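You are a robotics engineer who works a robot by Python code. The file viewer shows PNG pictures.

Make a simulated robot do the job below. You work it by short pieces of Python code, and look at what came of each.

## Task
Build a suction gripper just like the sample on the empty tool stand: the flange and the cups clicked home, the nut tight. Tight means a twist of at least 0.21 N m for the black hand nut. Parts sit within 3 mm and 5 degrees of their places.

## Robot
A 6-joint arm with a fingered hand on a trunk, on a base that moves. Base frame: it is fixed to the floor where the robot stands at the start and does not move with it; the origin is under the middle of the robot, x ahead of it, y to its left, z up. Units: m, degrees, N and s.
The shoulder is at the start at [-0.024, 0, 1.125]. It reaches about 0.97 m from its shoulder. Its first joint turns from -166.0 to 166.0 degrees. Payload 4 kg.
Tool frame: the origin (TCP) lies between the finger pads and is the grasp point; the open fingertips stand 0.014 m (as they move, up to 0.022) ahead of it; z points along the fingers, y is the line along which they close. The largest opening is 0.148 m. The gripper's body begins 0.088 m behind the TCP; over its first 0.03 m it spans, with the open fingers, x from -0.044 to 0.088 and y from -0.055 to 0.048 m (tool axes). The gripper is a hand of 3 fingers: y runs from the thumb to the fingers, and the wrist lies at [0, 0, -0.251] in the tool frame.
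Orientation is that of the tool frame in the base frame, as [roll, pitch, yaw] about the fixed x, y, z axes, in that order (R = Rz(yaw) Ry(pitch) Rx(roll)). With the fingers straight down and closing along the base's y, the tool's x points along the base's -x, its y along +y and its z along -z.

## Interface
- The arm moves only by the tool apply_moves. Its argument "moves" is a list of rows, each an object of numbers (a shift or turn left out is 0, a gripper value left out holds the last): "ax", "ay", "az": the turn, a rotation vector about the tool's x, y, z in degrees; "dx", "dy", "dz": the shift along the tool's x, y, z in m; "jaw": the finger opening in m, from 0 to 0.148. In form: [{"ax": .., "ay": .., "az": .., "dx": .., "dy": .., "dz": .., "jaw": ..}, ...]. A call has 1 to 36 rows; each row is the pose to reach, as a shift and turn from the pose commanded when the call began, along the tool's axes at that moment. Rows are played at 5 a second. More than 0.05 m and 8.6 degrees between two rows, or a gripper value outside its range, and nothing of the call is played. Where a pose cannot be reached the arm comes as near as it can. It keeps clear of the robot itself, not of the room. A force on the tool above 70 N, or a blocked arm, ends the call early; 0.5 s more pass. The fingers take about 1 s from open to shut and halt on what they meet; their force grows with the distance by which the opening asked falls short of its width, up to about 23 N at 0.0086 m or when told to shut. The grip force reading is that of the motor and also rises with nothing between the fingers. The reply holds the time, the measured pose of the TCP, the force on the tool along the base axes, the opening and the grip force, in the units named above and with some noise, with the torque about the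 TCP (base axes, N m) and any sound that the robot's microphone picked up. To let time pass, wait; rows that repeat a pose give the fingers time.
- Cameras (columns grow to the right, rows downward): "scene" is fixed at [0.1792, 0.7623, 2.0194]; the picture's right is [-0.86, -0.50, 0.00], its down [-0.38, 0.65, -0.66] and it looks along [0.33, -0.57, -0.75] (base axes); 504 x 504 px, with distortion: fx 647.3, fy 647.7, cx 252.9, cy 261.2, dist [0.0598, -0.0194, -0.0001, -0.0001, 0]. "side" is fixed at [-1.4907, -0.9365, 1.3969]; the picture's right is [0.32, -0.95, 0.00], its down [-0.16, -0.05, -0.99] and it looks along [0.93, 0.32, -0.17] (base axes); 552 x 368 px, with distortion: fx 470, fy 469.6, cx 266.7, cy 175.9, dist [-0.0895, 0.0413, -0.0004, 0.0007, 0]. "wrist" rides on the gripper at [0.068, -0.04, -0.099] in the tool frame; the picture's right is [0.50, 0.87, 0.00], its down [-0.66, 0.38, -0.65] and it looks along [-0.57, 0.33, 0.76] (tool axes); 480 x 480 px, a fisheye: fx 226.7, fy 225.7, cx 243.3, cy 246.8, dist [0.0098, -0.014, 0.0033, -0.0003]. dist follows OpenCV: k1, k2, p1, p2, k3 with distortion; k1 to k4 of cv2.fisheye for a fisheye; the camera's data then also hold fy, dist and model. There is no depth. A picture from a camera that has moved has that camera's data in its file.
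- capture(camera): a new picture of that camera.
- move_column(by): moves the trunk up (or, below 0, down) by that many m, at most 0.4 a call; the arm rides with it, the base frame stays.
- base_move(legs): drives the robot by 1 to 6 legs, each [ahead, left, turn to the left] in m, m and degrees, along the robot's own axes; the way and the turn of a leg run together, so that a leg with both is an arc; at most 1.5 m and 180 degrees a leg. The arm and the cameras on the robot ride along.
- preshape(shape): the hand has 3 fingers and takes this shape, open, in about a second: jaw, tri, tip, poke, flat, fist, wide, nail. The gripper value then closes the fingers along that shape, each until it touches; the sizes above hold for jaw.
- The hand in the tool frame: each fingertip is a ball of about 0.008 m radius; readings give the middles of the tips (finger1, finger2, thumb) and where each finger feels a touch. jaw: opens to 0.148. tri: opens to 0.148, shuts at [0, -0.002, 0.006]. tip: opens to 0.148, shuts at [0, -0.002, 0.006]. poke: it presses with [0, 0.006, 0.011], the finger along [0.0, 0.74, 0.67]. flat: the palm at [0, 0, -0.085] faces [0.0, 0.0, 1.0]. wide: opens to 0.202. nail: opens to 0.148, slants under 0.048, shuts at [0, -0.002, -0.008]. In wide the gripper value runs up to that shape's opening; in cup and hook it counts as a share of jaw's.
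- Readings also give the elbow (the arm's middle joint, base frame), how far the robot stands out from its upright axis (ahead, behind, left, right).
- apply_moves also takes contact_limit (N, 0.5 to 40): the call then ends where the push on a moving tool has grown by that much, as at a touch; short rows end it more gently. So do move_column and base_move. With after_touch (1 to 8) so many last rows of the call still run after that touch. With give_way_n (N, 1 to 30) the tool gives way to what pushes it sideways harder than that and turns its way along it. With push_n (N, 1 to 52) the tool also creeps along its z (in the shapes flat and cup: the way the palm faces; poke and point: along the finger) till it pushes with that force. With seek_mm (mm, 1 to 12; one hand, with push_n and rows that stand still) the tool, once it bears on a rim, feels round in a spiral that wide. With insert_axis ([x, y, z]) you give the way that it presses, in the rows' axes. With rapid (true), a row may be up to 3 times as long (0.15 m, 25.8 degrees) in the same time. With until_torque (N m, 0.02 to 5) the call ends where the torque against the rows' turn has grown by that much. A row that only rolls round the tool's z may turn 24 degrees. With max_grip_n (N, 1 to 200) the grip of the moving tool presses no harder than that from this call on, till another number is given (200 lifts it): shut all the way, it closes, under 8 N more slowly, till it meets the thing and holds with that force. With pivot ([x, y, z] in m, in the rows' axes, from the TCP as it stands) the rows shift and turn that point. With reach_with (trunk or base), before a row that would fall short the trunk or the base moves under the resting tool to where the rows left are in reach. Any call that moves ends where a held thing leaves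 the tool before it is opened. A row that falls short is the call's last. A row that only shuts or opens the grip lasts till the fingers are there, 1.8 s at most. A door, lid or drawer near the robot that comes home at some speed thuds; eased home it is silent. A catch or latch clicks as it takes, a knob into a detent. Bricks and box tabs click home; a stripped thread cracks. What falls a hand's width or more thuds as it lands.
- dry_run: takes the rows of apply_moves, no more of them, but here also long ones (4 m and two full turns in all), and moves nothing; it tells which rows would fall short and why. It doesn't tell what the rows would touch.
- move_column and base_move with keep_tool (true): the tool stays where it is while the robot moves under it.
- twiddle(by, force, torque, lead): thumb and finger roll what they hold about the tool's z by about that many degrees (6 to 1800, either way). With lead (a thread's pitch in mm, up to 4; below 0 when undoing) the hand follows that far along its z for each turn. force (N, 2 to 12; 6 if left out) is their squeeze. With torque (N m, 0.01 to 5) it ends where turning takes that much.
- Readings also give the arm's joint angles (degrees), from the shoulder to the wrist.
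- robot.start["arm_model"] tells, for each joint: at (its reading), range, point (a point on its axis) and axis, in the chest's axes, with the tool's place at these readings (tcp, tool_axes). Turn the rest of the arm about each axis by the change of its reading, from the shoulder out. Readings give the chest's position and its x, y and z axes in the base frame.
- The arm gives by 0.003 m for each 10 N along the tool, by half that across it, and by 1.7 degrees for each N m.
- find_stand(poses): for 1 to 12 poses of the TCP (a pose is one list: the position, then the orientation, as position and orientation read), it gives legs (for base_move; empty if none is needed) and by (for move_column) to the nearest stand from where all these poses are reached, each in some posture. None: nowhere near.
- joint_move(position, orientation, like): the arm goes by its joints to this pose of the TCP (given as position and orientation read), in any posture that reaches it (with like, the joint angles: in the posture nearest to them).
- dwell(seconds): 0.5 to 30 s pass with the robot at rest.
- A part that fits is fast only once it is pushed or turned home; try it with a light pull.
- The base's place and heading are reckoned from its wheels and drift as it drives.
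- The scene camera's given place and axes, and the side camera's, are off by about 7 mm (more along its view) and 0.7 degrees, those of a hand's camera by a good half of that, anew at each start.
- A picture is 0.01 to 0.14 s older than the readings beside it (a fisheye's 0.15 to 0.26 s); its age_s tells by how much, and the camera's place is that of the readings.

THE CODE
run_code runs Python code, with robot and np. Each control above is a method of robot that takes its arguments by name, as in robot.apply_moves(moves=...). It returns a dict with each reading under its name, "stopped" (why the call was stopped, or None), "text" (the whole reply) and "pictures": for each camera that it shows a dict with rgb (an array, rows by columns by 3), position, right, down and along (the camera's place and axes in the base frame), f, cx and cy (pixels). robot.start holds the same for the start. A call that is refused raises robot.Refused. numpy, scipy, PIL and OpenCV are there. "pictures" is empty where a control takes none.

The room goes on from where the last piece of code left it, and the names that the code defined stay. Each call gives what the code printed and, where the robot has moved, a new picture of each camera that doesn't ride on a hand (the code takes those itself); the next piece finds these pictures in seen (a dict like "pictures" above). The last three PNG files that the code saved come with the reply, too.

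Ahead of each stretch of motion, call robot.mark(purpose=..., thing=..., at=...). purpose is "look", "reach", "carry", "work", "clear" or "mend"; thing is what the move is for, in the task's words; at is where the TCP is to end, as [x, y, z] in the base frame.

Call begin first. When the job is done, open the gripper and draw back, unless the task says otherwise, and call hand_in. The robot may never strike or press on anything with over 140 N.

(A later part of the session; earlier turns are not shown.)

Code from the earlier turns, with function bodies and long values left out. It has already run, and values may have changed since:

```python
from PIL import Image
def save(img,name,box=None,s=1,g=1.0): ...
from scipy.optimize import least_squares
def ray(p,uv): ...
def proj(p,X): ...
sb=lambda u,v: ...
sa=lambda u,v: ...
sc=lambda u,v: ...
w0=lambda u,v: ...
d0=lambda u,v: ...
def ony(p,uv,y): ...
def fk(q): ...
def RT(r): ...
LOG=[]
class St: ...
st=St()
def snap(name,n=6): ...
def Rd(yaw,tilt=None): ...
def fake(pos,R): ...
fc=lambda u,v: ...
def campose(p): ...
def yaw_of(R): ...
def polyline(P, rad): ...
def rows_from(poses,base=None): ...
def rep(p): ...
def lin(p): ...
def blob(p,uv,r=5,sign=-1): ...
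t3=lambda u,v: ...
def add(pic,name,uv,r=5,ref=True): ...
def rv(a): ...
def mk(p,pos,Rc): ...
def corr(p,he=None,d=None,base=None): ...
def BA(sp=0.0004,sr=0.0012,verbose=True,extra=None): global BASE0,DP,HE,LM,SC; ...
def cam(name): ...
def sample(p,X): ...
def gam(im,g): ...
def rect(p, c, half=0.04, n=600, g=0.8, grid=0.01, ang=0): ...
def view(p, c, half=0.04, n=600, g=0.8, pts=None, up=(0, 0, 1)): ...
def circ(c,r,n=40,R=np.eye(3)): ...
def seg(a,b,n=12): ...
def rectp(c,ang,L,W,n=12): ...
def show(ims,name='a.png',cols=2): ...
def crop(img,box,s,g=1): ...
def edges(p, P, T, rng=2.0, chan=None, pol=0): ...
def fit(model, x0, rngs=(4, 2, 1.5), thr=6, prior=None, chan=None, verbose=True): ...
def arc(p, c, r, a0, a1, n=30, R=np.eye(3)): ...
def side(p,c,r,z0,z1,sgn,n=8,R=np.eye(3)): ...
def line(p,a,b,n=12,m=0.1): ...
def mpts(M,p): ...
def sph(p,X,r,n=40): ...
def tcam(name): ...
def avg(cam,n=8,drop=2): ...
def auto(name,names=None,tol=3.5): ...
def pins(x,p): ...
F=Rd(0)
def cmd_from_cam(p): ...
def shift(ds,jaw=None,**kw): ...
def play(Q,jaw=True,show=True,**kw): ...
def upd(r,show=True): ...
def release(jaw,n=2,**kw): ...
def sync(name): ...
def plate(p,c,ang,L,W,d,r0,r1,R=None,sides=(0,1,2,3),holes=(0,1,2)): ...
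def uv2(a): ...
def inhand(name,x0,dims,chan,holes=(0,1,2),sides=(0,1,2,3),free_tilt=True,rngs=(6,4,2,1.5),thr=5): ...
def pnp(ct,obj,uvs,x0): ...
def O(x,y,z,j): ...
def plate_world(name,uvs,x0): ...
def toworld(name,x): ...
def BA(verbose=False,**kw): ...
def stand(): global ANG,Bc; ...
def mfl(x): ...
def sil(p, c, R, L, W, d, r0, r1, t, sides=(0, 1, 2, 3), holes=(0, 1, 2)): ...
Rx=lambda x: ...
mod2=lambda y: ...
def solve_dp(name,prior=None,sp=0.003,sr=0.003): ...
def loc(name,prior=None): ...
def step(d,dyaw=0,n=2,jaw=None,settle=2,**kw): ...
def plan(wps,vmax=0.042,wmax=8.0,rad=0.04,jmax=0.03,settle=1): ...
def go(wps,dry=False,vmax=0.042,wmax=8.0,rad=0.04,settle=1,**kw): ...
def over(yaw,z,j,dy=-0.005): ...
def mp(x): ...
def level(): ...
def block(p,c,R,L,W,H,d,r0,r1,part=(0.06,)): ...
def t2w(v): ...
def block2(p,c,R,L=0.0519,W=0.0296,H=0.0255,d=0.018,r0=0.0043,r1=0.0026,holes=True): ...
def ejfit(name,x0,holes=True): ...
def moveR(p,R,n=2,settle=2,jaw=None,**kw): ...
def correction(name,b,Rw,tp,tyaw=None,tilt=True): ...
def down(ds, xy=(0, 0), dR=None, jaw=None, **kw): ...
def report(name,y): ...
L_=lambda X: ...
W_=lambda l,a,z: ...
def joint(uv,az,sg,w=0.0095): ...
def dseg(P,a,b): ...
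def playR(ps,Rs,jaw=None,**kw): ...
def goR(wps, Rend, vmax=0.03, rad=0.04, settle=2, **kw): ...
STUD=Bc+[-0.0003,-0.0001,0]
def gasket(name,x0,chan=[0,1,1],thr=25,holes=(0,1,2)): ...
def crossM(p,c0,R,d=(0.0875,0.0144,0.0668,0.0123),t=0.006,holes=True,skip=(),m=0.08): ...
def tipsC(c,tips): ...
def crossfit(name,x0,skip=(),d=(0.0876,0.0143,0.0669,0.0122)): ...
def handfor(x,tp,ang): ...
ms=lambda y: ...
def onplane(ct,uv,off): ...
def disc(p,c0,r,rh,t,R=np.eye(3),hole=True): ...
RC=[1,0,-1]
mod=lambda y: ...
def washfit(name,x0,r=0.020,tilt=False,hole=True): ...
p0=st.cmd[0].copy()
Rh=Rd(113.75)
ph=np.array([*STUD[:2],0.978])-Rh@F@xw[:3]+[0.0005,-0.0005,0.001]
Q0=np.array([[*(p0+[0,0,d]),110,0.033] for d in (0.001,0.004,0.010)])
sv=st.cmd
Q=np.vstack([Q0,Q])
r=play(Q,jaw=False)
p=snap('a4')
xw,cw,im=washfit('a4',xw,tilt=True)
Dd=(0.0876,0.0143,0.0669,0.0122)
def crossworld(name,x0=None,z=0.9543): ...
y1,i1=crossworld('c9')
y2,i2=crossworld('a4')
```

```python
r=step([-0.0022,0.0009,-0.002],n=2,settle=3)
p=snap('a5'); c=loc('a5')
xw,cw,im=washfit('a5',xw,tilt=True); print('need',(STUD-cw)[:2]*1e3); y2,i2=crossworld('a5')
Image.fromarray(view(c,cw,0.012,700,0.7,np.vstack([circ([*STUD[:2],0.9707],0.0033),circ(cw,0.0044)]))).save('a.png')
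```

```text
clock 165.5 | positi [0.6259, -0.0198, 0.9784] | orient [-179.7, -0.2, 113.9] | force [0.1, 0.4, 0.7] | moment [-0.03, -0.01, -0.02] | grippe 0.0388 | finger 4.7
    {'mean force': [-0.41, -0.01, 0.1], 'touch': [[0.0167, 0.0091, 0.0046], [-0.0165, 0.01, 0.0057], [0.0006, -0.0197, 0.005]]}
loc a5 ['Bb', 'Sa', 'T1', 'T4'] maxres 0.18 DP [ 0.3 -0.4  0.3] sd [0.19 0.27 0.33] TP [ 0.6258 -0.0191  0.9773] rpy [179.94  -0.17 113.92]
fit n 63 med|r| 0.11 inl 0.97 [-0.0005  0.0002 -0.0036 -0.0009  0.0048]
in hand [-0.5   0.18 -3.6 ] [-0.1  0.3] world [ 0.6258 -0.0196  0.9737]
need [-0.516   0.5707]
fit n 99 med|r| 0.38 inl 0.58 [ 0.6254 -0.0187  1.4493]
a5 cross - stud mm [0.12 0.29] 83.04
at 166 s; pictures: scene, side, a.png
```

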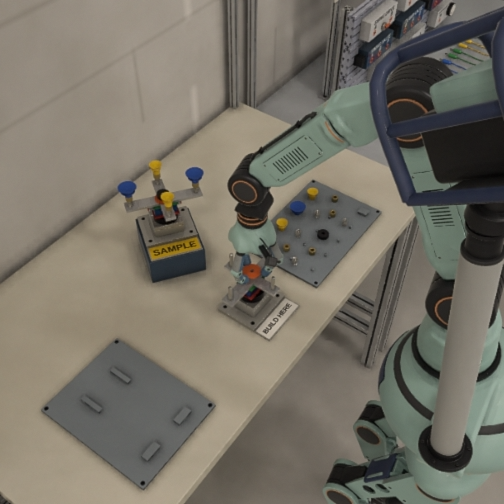

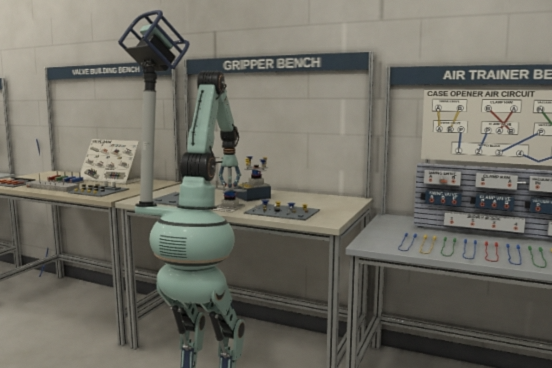

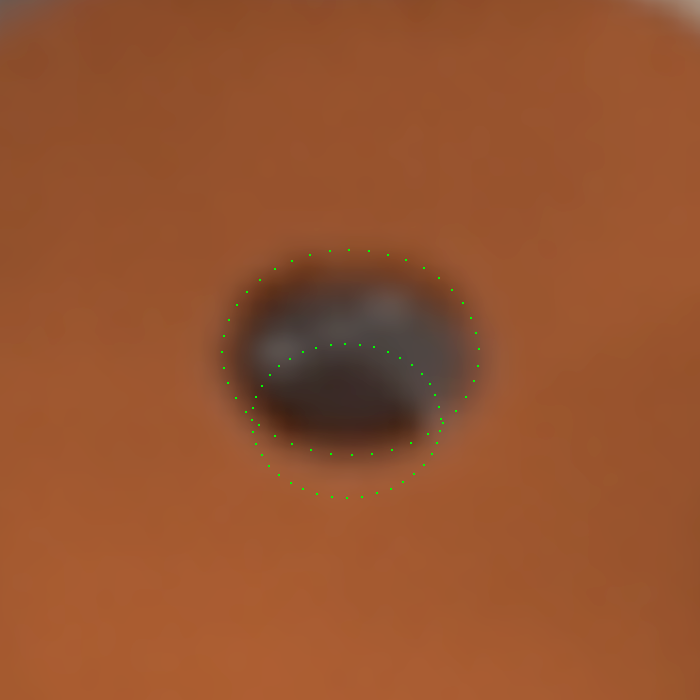

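```python
r=down([0,0.0005,0.001,0.0015,0.002,0.003,0.004,0.005,0.006,0.007,0.008,0.008],xy=(-0.0004,0.0007),contact_limit=1.8)
p=snap('a6'); c=loc('a6')
xw,cw,im=washfit('a6',xw,tilt=True,hole=False); print('need',(STUD-cw)[:2]*1e3); Image.fromarray(im).save('a.png')
```

```text
clock 168.1 | positi [0.6252, -0.0199, 0.9744] | orient [-179.7, -0.2, 113.9] | force [0.5, 0.6, -0.5] | moment [-0.02, 0.02, 0.0] | grippe 0.0326 | finger 4.8
   STOP: stopped in row 10: the force on the tool changed by as much as was asked; the commanded pose now lies on the row's line, as far along as the tool got
PICTURE CHANGED during capture 44.740740740740755
loc a6 ['Bb', 'Sa', 'T1', 'T4'] maxres 0.30 DP [0.5 0.2 0. ] sd [0.18 0.25 0.32] TP [ 0.625  -0.018   0.9729] rpy [179.96  -0.12 113.93]
fit n 2 med|r| 0.0 inl 1.0 [-7745.4809 -4287.1629 -9383.2293    -0.         0.    ]
in hand [-7745480.88 -4287162.89 -9383229.31] [-0.  0.] world [ 7058.5715 -5319.7483 -9395.9997]
need [-7057946.1863  5319729.3054]
at 168 s; pictures: scene, side, a.png
```

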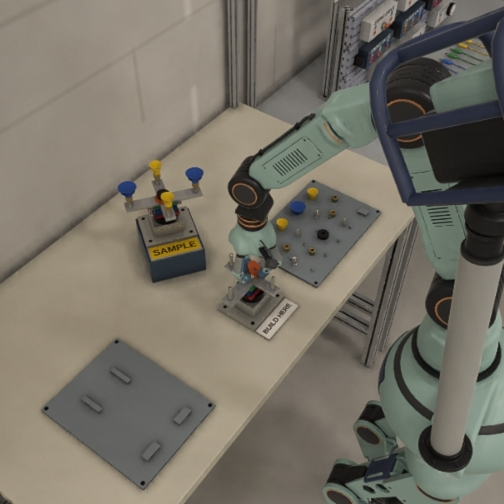

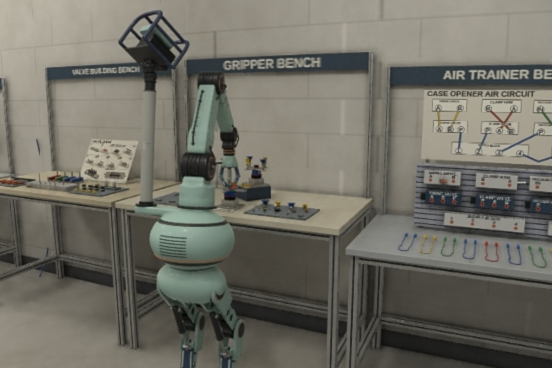

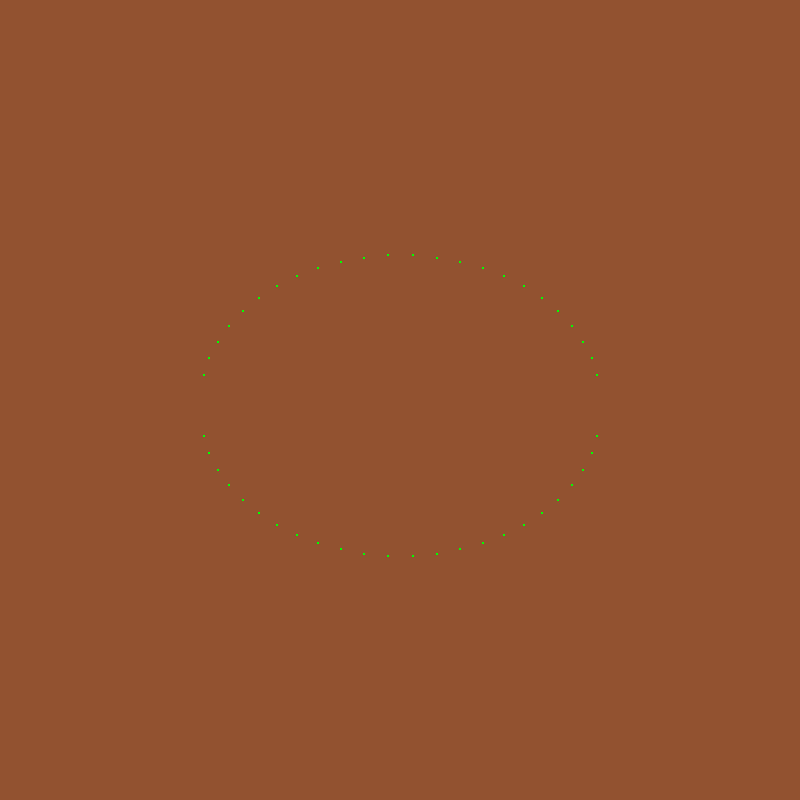

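```python
p=snap('a7'); c=loc('a7'); print(st.r['text'])
Image.fromarray(view(c,[*STUD[:2],0.9707],0.045,1000,0.7,circ([*STUD[:2],0.9707],0.0033))).save('a.png')
s=avg('scene',6); sd=avg('side',6)
show([crop(s['rgb'],(215,235,295,315),9,0.8),crop(sd['rgb'],(200,155,260,215),12,0.8)],'b.png')
```

```text
loc a7 ['Bb', 'Sa', 'T1', 'T4'] maxres 0.31 DP [ 0.5  0.2 -0. ] sd [0.18 0.25 0.32] TP [ 0.625  -0.018   0.9729] rpy [179.95  -0.13 113.93]
clock: 168.1
position: [0.6252, -0.0199, 0.9744]
orientation: [-179.7, -0.2, 113.9]
force: [0.5, 0.6, -0.5]
moment: [-0.02, 0.02, 0.0]
gripper_width: 0.0326
finger_force: 4.8
shape: jaw
fingertips: [[0.0156, 0.0089, 0.0034], [-0.0161, 0.0087, 0.0028], [-0.0001, -0.0196, 0.0047]]
joint angles: [-6.0, 12.4, 0.0, 119.9, -1.2, 40.3, -17.3]
elbow: [0.3745, -0.0466, 1.4637]
joints allow a turn about the tool's z of: [190.0, -150.0]
trunk travel left (down, up): [-0.275, 0.042]
robot x, y, heading: [0.2342, -0.0571, -0.2]
stands out: [0.445, 0.278, 0.361, 0.26]
chest position: [0.1823, -0.0587, 1.1293]
chest axes: [[0.9912, -0.0043, -0.1322], [0.0043, 1.0, 0.0], [0.1322, -0.0006, 0.9912]]
stopped in row 10: the force on the tool changed by as much as was asked; the commanded pose now lies on the row's line, as far along as the tool got
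at 168 s; pictures: a.png, b.png
```

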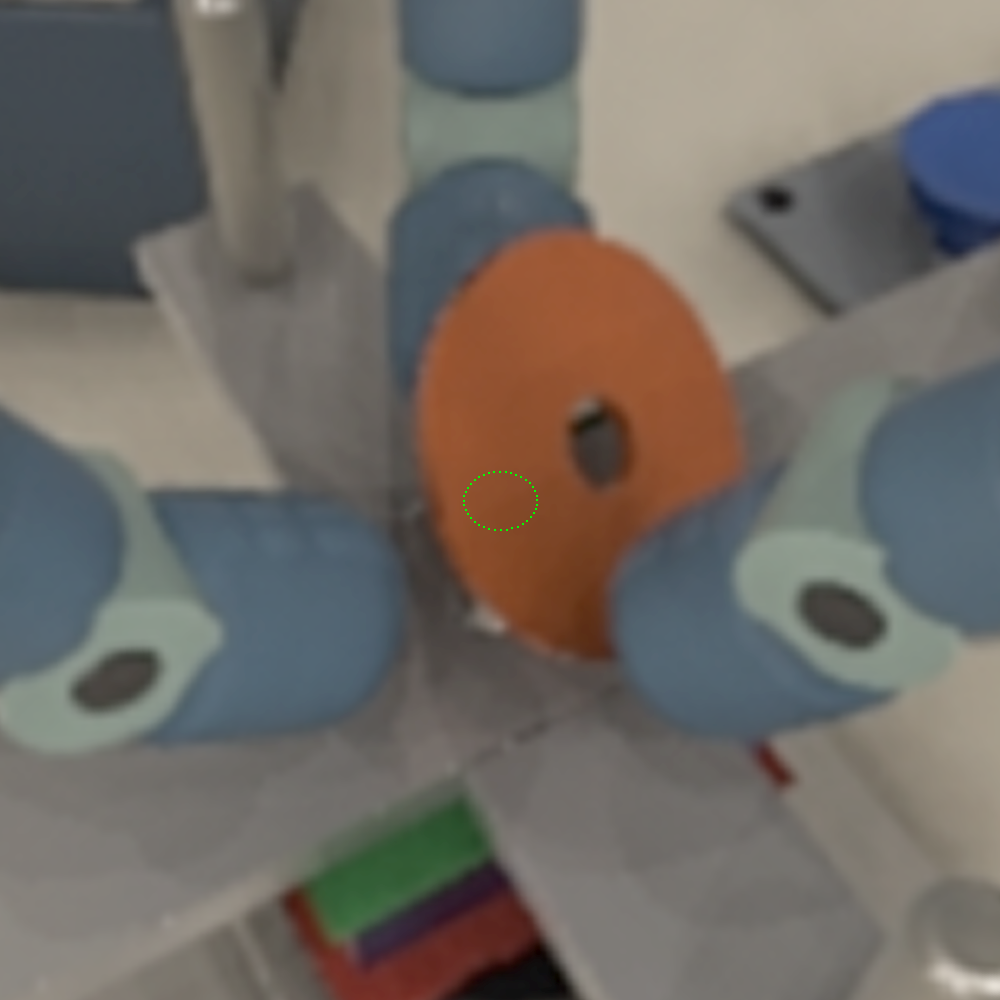

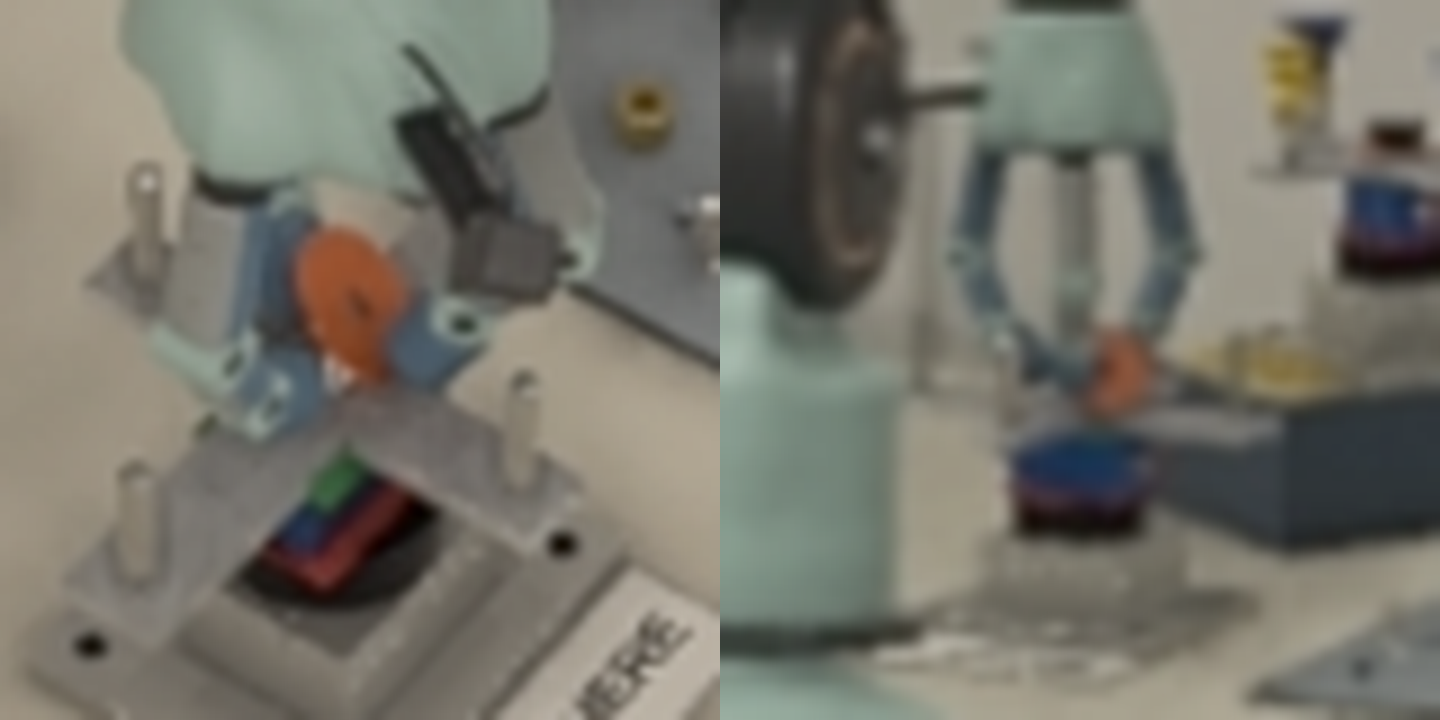

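```python
_=view(c,[*STUD[:2],0.9707],0.045,1000,0.7); bk=view.back
pix=[(560,229),(610,238),(660,272),(700,330),(730,400),(745,455),(418,410),(424,470),(445,540),(480,600),(530,640),(590,659),(430,345),(465,282),(510,243)]
uv=np.array([bk(*q) for q in pix]); D=ray(c,uv); hole=bk(600,443)
def nvec(a,b): return np.array([np.sin(a)*np.cos(b),np.sin(a)*np.sin(b),np.cos(a)])
def res(y):
    n=nvec(y[3],y[4]); t=((y[:3]-c['position'])@n)/(D@n); X=c['position']+D*t[:,None]
    return np.r_[(np.linalg.norm(X-y[:3],axis=1)-0.0203)*1e3,(proj(c,y[:3])-hole)*0.3]
sols=[]
for az in range(0,360,45):
    s_=least_squares(res,[0.62,-0.027,0.972,0.8,np.radians(az)],x_scale=[1e-3]*3+[0.05]*2)
    n=nvec(*s_.x[3:]); n=n*np.sign(n[2]); print(az,L_(s_.x[:3]),'tilt',np.degrees(np.arccos(n[2])).round(1),'az',np.degrees(np.arctan2(n[1],n[0])).round(0),np.abs(s_.fun).max().round(2)); sols.append((s_.cost,s_.x[:3],n))
tips=c['TP']+np.array(st.r['fingertips'])@c['TR'].T; print([L_(t) for t in tips])
```

```text
0 [-11.6   1.3 969.9] tilt 47.0 az -158.0 0.56
45 [ -9.1   2.9 968.8] tilt 63.0 az 91.0 1.74
90 [ -9.1   2.9 968.8] tilt 63.0 az 91.0 1.74
135 [ -9.1   2.9 968.8] tilt 63.0 az 91.0 1.74
180 [-11.6   1.3 969.9] tilt 47.0 az -158.0 0.56
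225 [-11.6   1.3 969.9] tilt 47.0 az -158.0 0.56
270 [-11.6   1.3 969.9] tilt 47.0 az -158.0 0.56
315 [  31.1  -56.2 1055.7] tilt 50.4 az -52.0 0.0
[array([ 18.8,  -0.9, 969.5]), array([ -8.7,  14.9, 970. ]), array([ -9.1, -17.6, 968.2])]
at 168 s; pictures: none, as the robot has not moved
```

```python
robot.mark(purpose='mend',thing='orange washer',at=[0.625,-0.019,0.971])
for g_ in (3,1):
    r=upd(robot.apply_moves(moves=[dict(),dict()],max_grip_n=g_)); print(r['fingertips'])
p=snap('a8'); c=loc('a8')
def leanfit(name,x0,hole=True):
    c=cam(name)
    def Rn(y): 
        n=nvec(y[3],y[4]); e=np.cross([0,0,1],n); e/=np.linalg.norm(e); return np.c_[e,np.cross(n,e),n]
    mod=lambda y:disc(c,y[:3],0.020,0.0044,0.0015,Rn(y),hole)
    y=fit(mod,x0,rngs=(5,3,2,1.5),chan=RC,thr=10); n=nvec(*y[3:5])
    print('centre',L_(y[:3]),'tilt',np.degrees(y[3]).round(1),'az',np.degrees(y[4]).round(0),'low edge',L_(y[:3]-0.02*Rn(y)[:,1]-0.002*n))
    return y,view(c,[*STUD[:2],0.965],0.045,900,0.7,mpts(mod(y),c))
best=min(sols[:7],key=lambda s:s[0]); xl=np.r_[best[1],np.arccos(best[2][2]),np.arctan2(best[2][1],best[2][0])]
xl0,i0=leanfit('a7',xl); xl,i1=leanfit('a8',xl0); show([i0,i1])
```

```text
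clock 168.8 | positi [0.6252, -0.0199, 0.9744] | orient [-179.7, -0.2, 113.9] | force [-0.7, 0.5, 0.3] | moment [0.0, 0.02, -0.01] | grippe 0.0321 | finger 0.0
    {'mean force': [-0.11, -0.04, -0.08]}
[[0.0203, 0.0126, 0.0058], [-0.0213, 0.0121, 0.0061], [0.0006, -0.025, 0.0059]]
clock 169.3 | positi [0.6252, -0.0199, 0.9744] | orient [-179.7, -0.2, 113.9] | force [-0.3, 1.2, 0.2] | moment [0.0, -0.04, 0.01] | grippe 0.0321 | finger 0.1
    {'mean force': [0.11, 0.19, 0.0]}
[[0.0203, 0.0126, 0.0058], [-0.0213, 0.0121, 0.0061], [0.0006, -0.025, 0.0059]]
loc a8 ['Bb', 'Sa', 'T1', 'T4'] maxres 0.27 DP [ 0.4  0.2 -0. ] sd [0.18 0.25 0.31] TP [ 0.625  -0.018   0.9729] rpy [179.95  -0.12 113.93]
fit n 62 med|r| 0.19 inl 0.89 [ 0.6248 -0.0305  0.9708  0.8436 -2.741 ]
centre [-11.6   0.5 970.8] tilt 48.3 az -157.0 low edge [-17.3  -9.8 954.5]
fit n 66 med|r| 0.21 inl 0.94 [ 0.6257 -0.0315  0.9689  0.7558 -2.6112]
centre [-12.5   1.5 968.9] tilt 43.3 az -150.0 low edge [-20.4  -9.1 953.7]
at 169 s; pictures: scene, side, a.png
```

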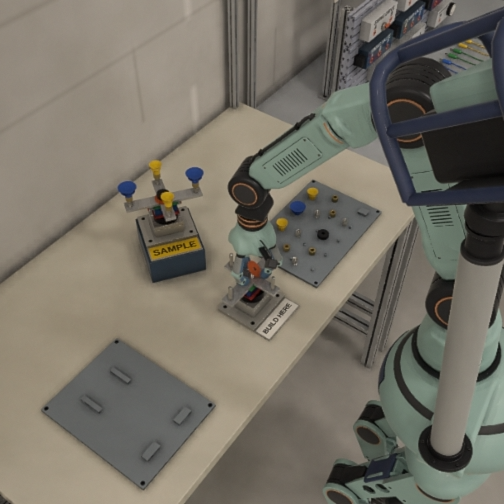

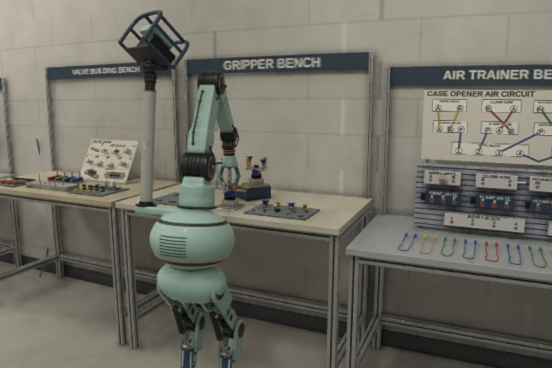

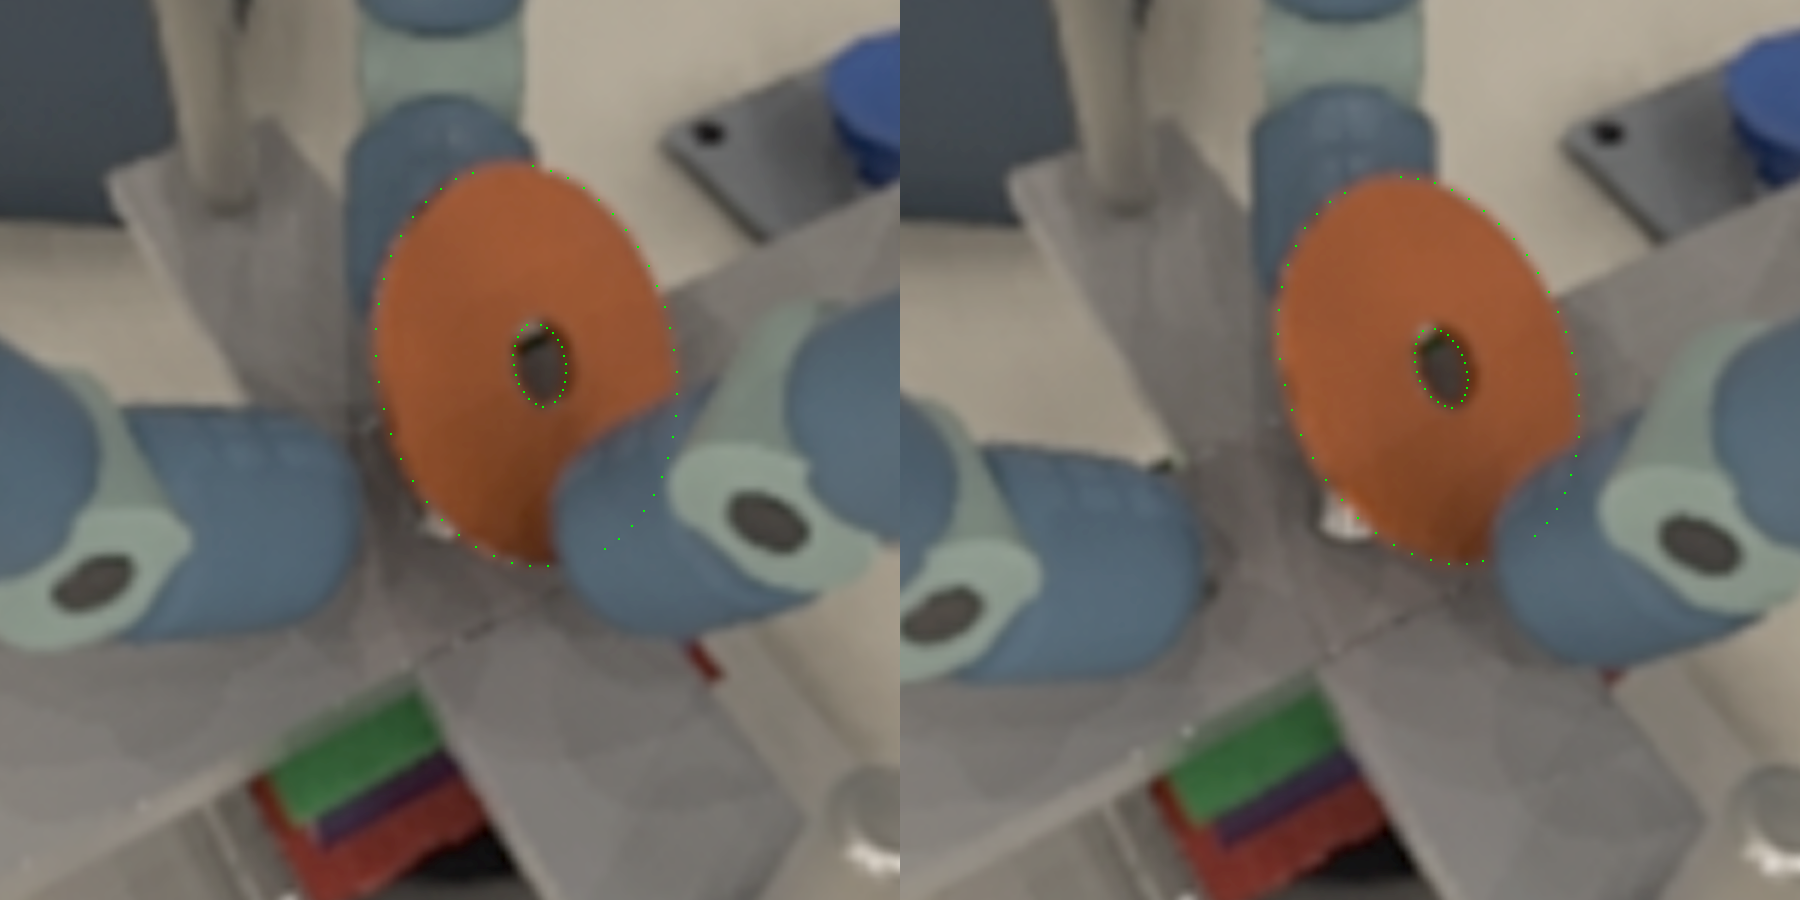

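```python
p0=RT(st.r)[0]; pc,R0=st.cmd; print(pc,p0)
poses=[(pc+[0,0,-d],R0,j) for d,j in ((0.0003,0.0365),(0.0006,0.040),(0.001,0.0435),(0.0015,0.047),(0.0015,0.047),(0.0015,0.047))]
r=upd(robot.apply_moves(moves=rows_from(poses))); st.cmd=(poses[-1][0],R0); st.jaw=0.047; print(r['fingertips'])
p=snap('a9'); c=loc('a9'); 
Image.fromarray(view(c,[*STUD[:2],0.965],0.045,900,0.7)).save('b.png')
xl,i1=leanfit('a9',xl); Image.fromarray(i1).save('a.png')
```

```text
[ 0.6236 -0.0176  0.9752] [ 0.6252 -0.0199  0.9744]
clock 171.5 | positi [0.6247, -0.0195, 0.9732] | orient [-179.7, -0.2, 113.9] | force [1.1, -0.2, -0.8] | moment [-0.01, 0.0, 0.01] | grippe 0.0459 | finger 0.1
    {'mean force': [-0.06, -0.05, -0.44]}
[[0.0281, 0.0153, 0.0061], [-0.0275, 0.0152, 0.0063], [-0.0002, -0.0318, 0.0062]]
loc a9 ['Bb', 'Sa', 'T1', 'T4'] maxres 0.40 DP [ 0.3 -0.7 -0.8] sd [0.17 0.26 0.32] TP [ 0.6251 -0.0181  0.972 ] rpy [179.96  -0.18 113.91]
fit n 72 med|r| 0.21 inl 0.89 [ 0.6261 -0.0313  0.9683  0.6624 -2.3487]
centre [-12.3   1.9 968.3] tilt 38.0 az -135.0 low edge [-23.7  -7.1 954.5]
at 172 s; pictures: scene, side, b.png, a.png
```

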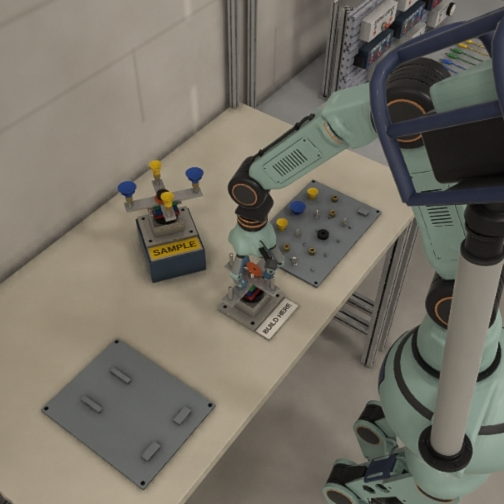

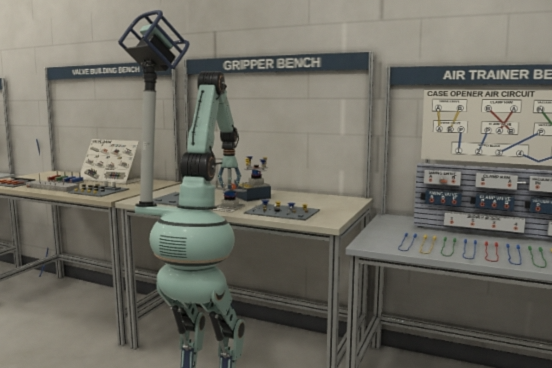

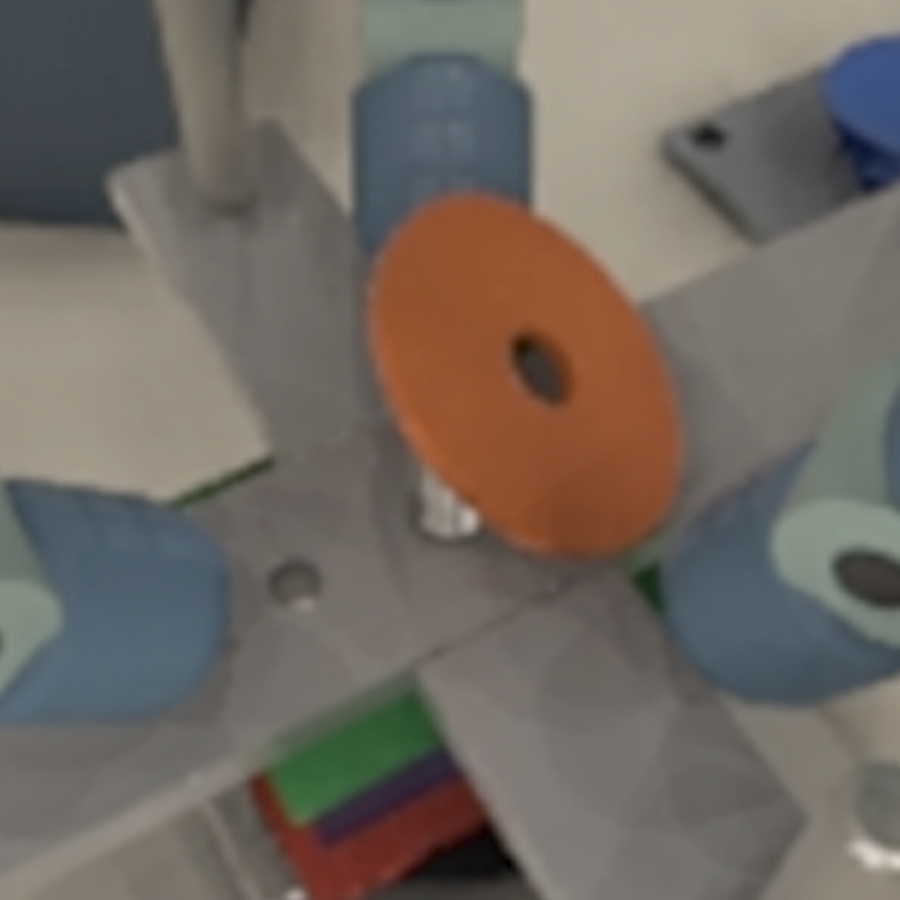

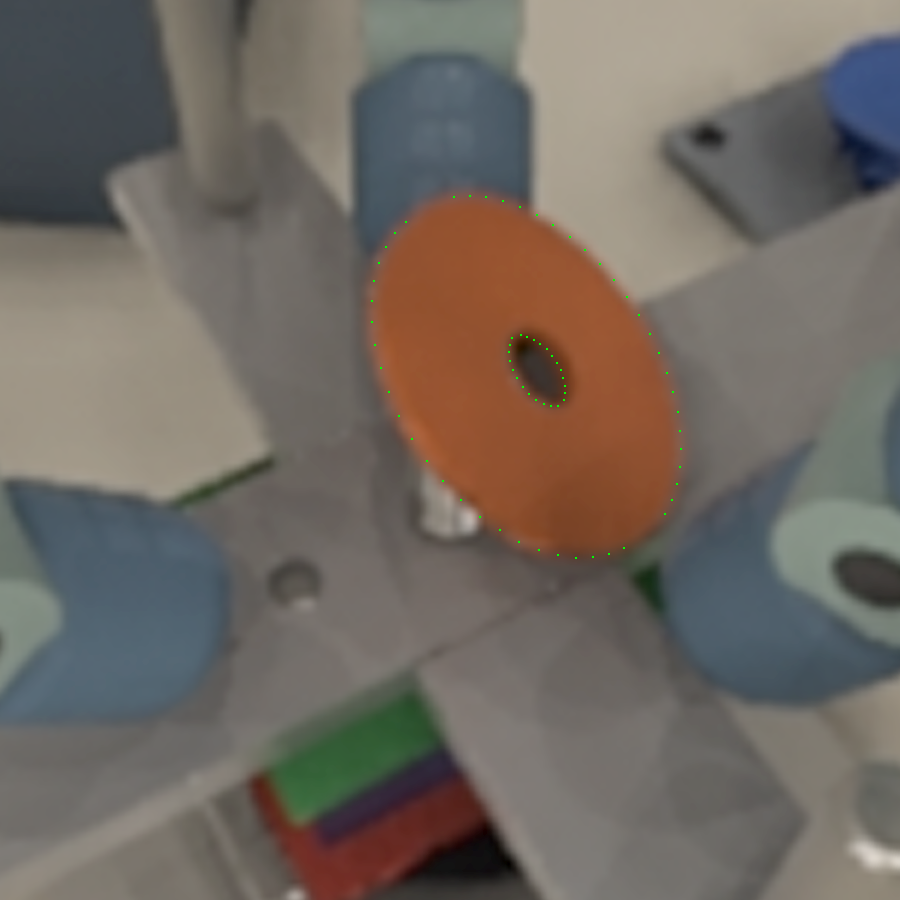

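```python
r=upd(robot.apply_moves(moves=[dict(jaw=j) for j in (0.0505,0.054,0.0575,0.061,0.0645,0.0645,0.0645)])); st.jaw=0.0645; print(r['fingertips'])
p=snap('a10'); c=loc('a10'); 
Image.fromarray(view(c,[*STUD[:2],0.965],0.045,900,0.7)).save('b.png')
x0=xl.copy(); x0[3]=np.radians(34); x0[4]=np.radians(-105)
xl,i1=leanfit('a10',x0); Image.fromarray(i1).save('a.png')
```

```text
clock 174.1 | positi [0.6247, -0.0195, 0.9732] | orient [-179.7, -0.2, 113.9] | force [1.6, 0.1, -0.5] | moment [-0.04, 0.0, 0.04] | grippe 0.0631 | finger 0.1
    {'mean force': [0.05, 0.09, -0.07]}
[[0.0351, 0.0204, 0.0053], [-0.0339, 0.0198, 0.0069], [0.0002, -0.0402, 0.0063]]
loc a10 ['Bb', 'Sa', 'T1', 'T4'] maxres 0.38 DP [ 0.3 -0.7 -0.8] sd [0.17 0.26 0.32] TP [ 0.6251 -0.0181  0.972 ] rpy [179.96  -0.19 113.91]
fit n 32 med|r| 0.27 inl 0.59 [ 0.6183 -0.0234  0.9827  0.6193 -1.5734]
centre [ -5.3  -6.8 982.7] tilt 35.5 az -90.0 low edge [-20.3  -5.2 969.5]
at 174 s; pictures: scene, side, b.png, a.png
```

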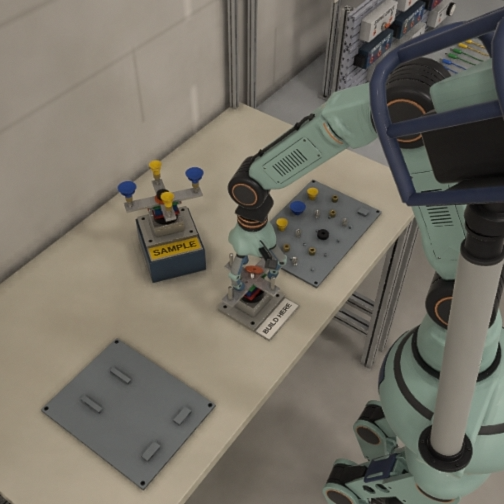

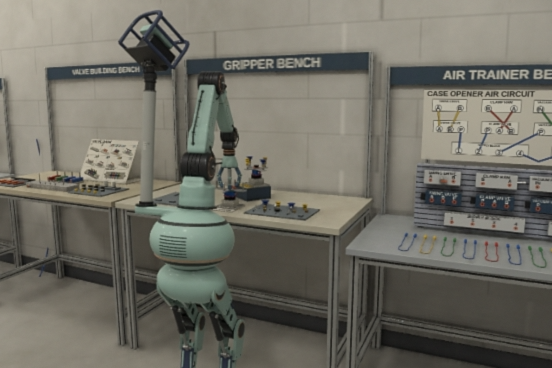

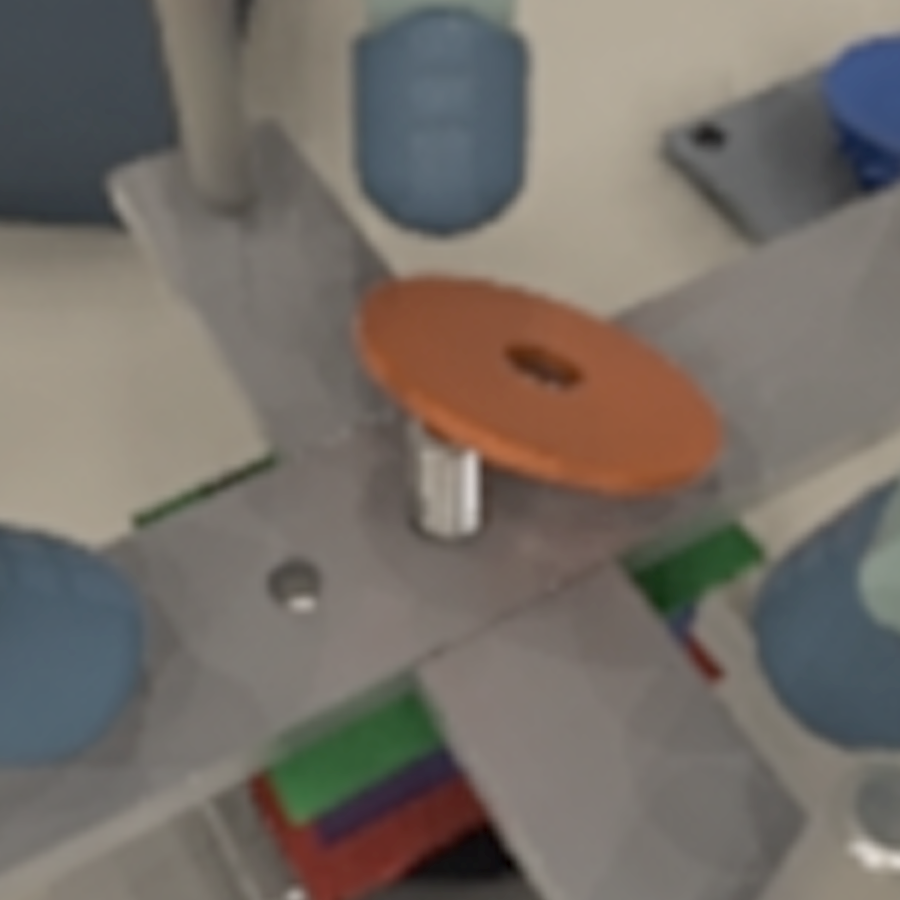

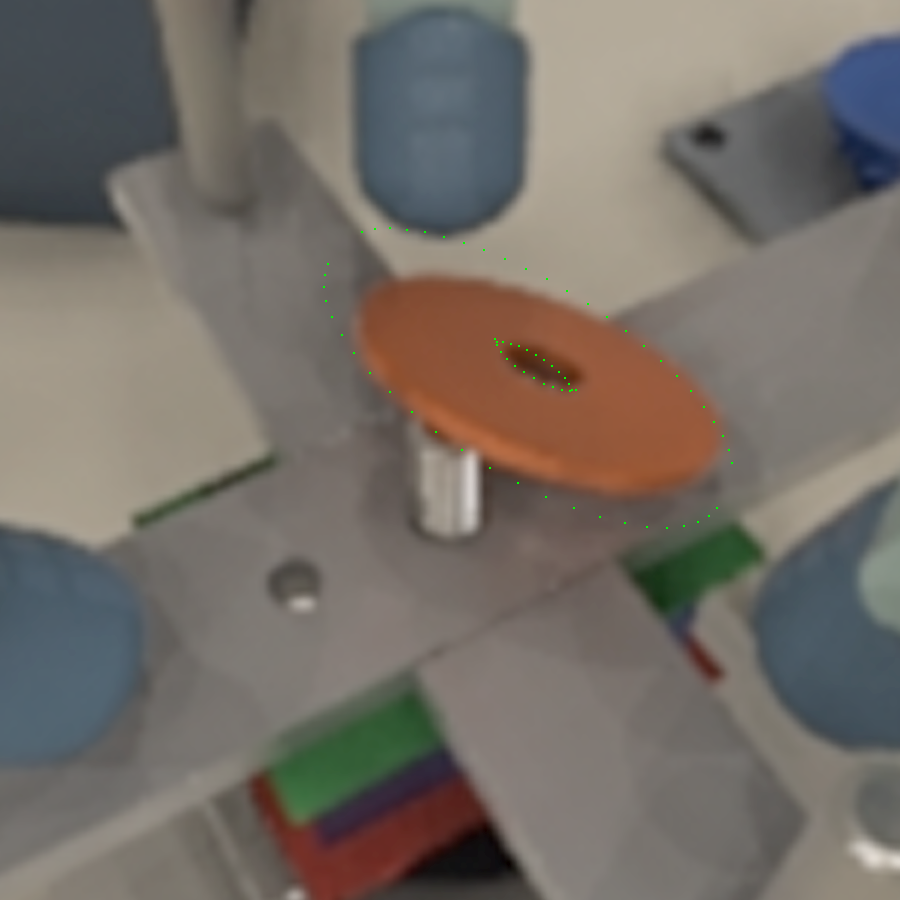

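```python
x0=np.r_[W_(-12.8,2.5,967),np.radians(33),np.radians(-72)]
xl,i1=leanfit('a10',x0); Image.fromarray(i1).save('a.png')
# thickness and hole
def Rn(y):
    n=nvec(y[3],y[4]); e=np.cross([0,0,1],n); e/=np.linalg.norm(e); return np.c_[e,np.cross(n,e),n]
mod=lambda y:disc(c,y[:3],0.020,y[6],y[5],Rn(y),False)+[arc(c,y[:3],0.02,-70,70,24,Rn(y))+([1,1,1],),arc(c,y[:3],y[6],0,345,24,Rn(y))+([1,1,1],)]
y=fit(mod,np.r_[xl,0.002,0.0044],rngs=(1.5,1.2),chan=RC,thr=6); print(L_(y[:3]),np.degrees(y[3:5]),y[5:]*1e3)
Image.fromarray(view(c,y[:3],0.025,900,0.7,mpts(mod(y),c))).save('b.png')
```

```text
fit n 64 med|r| 0.19 inl 0.95 [ 0.6282 -0.0334  0.9647  0.5101 -1.3131]
centre [-14.1   4.2 964.7] tilt 29.2 az -75.0 low edge [-29.5  10.1 953.2]
fit n 91 med|r| 0.11 inl 0.96 [ 0.6286 -0.0338  0.9644  0.5224 -1.3065  0.0021  0.0042]
[-14.5   4.6 964.4] [ 29.9292 -74.8562] [2.093  4.1552]
at 174 s; pictures: a.png, b.png
```

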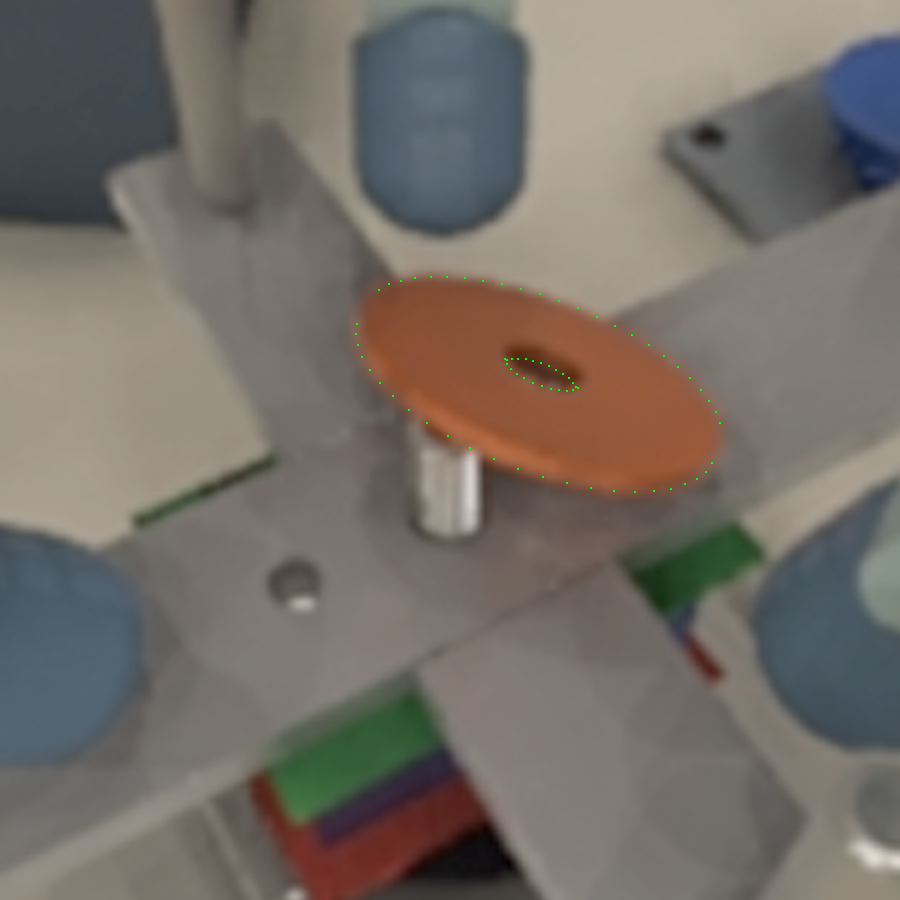

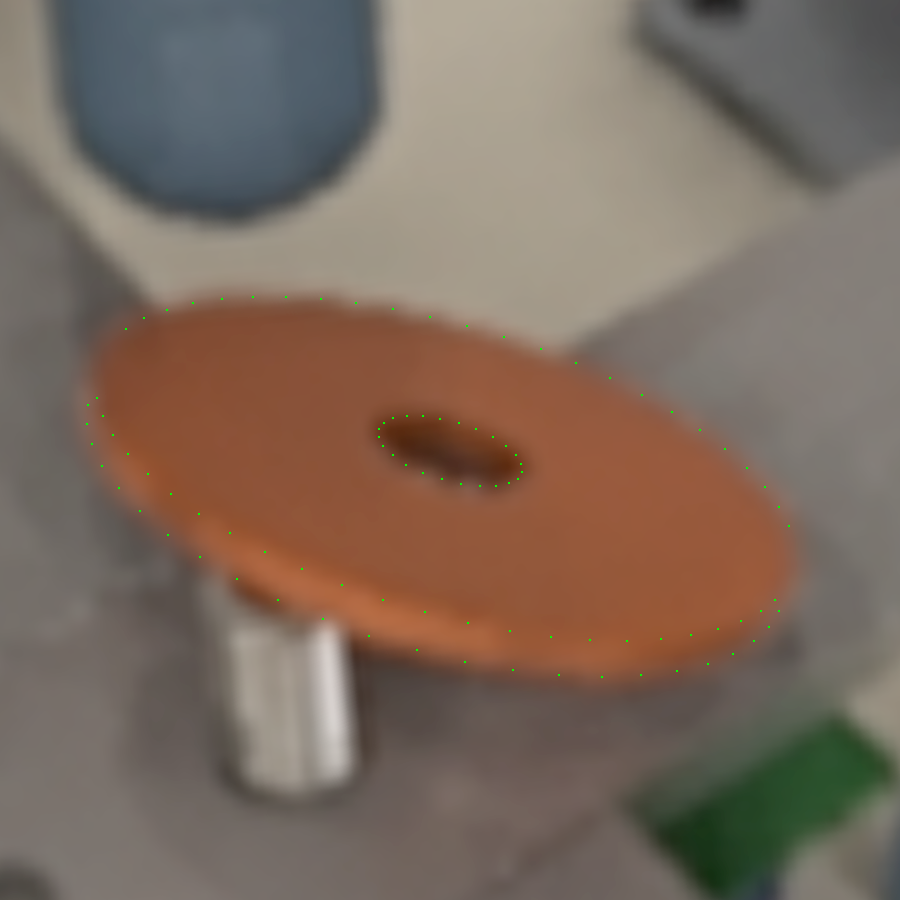

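```python
for e in LOG:
    if e.get('shape')=='nail':
        print(e['clock'],e['position'],e['force'],'w',e['gripper_width'],'F',e['finger_force'],'\n    tips',(np.array(e['fingertips'])*1e3).round(1).tolist(),'\n    touch',[None if t is None else (np.array(t)*1e3).round(1).tolist() for t in e.get('touch',[])], str(e['stopped'])[:50])
show([view(tcam(n),[0,0,0],0.05,600,0.7) for n in ('g14','g15','g16','g17','g18','g19')],cols=3)
```

```text
100.0 [0.6102, -0.0268, 1.0051] [-0.1, 0.4, 0.3] w 0.1389 F 0.1 
    tips [[70.6, 39.3, 6.1], [-70.1, 41.4, 7.4], [-0.3, -80.8, 5.9]] 
    touch [] None
101.3 [0.5417, -0.0514, 0.9809] [-0.2, 0.5, -0.2] w 0.0921 F 0.1 
    tips [[42.7, 26.0, 5.8], [-42.5, 24.9, 5.4], [0.1, -55.2, 5.8]] 
    touch [] None
103.7 [0.5411, -0.0515, 0.9825] [0.2, 0.0, -0.8] w 0.075 F 0.0 
    tips [[40.2, 22.4, 6.1], [-38.7, 22.9, 5.4], [-0.6, -45.7, 5.8]] 
    touch [] None
106.4 [0.5241, -0.0543, 0.9006] [1.0, -0.6, -0.3] w 0.0474 F 0.1 
    tips [[27.4, 14.6, -7.8], [-27.1, 16.6, -8.3], [0.5, -31.6, -7.4]] 
    touch [] None
107.6 [0.5232, -0.0524, 0.8742] [-0.4, -0.2, -0.5] w 0.0476 F 0.0 
    tips [[27.5, 16.2, -8.5], [-27.1, 16.6, -8.3], [0.5, -31.6, -7.4]] 
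    touch [] None
109.6 [0.5249, -0.0518, 0.8623] [-0.8, -0.2, 0.6] w 0.0476 F 0.0 
    tips [[26.5, 16.1, -8.1], [-27.1, 16.6, -8.3], [0.5, -31.6, -7.4]] 
    touch [[23.8, 11.4, 0.1], None, None] None
110.7 [0.5253, -0.0507, 0.8613] [1.5, -0.6, 2.8] w 0.0483 F 0.1 
    tips [[26.4, 15.4, -9.0], [-27.1, 16.6, -8.3], [0.5, -31.6, -7.4]] 
    touch [[23.4, 12.8, -0.1], None, None] None
112.0 [0.5237, -0.0503, 0.8617] [-0.5, 0.4, 1.3] w 0.0417 F 5.5 
    tips [[24.9, 15.1, -8.1], [-24.3, 14.3, -8.4], [-0.2, -27.7, -7.9]] 
    touch [[21.1, 11.7, -2.2], [-23.4, 10.6, -4.0], [-5.1, -23.5, -0.5]] None
113.1 [0.5245, -0.0503, 0.8747] [-0.4, 0.1, -0.2] w 0.0416 F 5.7 
    tips [[24.1, 14.1, -8.1], [-24.3, 14.3, -8.4], [-0.2, -27.7, -7.9]] 
    touch [[23.0, 7.8, -0.9], [-23.0, 10.3, -2.6], [-5.0, -23.8, -0.1]] None
116.0 [0.6232, -0.0126, 0.9753] [-0.1, 0.0, 0.9] w 0.0411 F 5.6 
    tips [[23.4, 13.7, -9.3], [-24.3, 15.9, -8.5], [0.5, -27.7, -8.0]] 
    touch [[20.1, 12.0, -1.3], [-23.7, 12.2, -1.5], [-5.5, -21.8, -0.7]] None
116.9 [0.6236, -0.0138, 0.9722] [0.5, -0.2, -0.3] w 0.0411 F 4.7 
    tips [[23.4, 13.7, -9.3], [-24.3, 15.9, -8.5], [0.5, -27.7, -8.0]] 
    touch [[20.4, 11.3, -0.9], [-24.6, 12.5, -2.0], [-4.3, -22.4, -0.9]] None
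117.6 [0.6247, -0.0133, 0.9706] [0.8, -0.8, -0.1] w 0.0411 F 5.2 
    tips [[23.4, 13.7, -9.3], [-24.3, 15.9, -8.5], [0.5, -27.7, -8.0]] 
    touch [[20.4, 11.0, -1.2], [-24.8, 12.0, -1.9], [-5.8, -23.0, -1.1]] None
120.2 [0.6237, -0.0143, 0.9548] [0.4, 0.0, -0.6] w 0.0411 F 4.8 
    tips [[23.8, 13.9, -8.2], [-24.3, 15.9, -8.5], [0.5, -27.7, -8.0]] 
    touch [[20.3, 12.0, -0.9], [-24.5, 11.6, -1.8], [-4.1, -22.6, -0.5]] None
122.2 [0.6235, -0.0135, 0.9507] [0.2, 0.8, 1.1] w 0.0398 F 5.1 
    tips [[20.5, 12.4, -9.5], [-24.3, 15.5, -9.0], [-0.5, -27.3, -7.7]] 
    touch [None, [-21.2, 14.1, -1.0], [-4.4, -21.7, -1.0]] stopped in row 7: the force on the tool changed by
124.5 [0.6232, -0.0141, 0.9455] [0.1, -0.3, 0.2] w 0.0387 F 3.9 
    tips [[20.4, 11.4, -9.1], [-24.3, 15.5, -9.0], [-0.5, -27.3, -7.7]] 
    touch [None, [-20.7, 15.2, -1.4], [-4.3, -21.9, -1.0]] stopped in row 9: the force on the tool changed by
126.0 [0.6224, -0.0141, 0.9487] [-1.8, 0.9, 3.9] w 0.0465 F 0.0 
    tips [[24.7, 14.2, -8.9], [-24.6, 17.1, -8.1], [-0.5, -30.7, -7.8]] 
    touch [None, [-22.5, 13.1, -0.7], None] None
127.6 [0.6273, -0.0139, 0.96] [-0.5, -0.5, 0.2] w 0.0484 F 0.1 
    tips [[26.5, 16.1, -7.8], [-27.2, 15.9, -8.3], [-0.5, -30.7, -7.8]] 
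    touch [] None
130.6 [0.7732, 0.311, 0.9614] [0.5, -0.7, 0.5] w 0.0484 F 0.0 
    tips [[26.5, 16.1, -7.8], [-27.2, 15.9, -8.3], [-0.5, -30.7, -7.8]] 
    touch [] None
at 174 s; pictures: a.png
```

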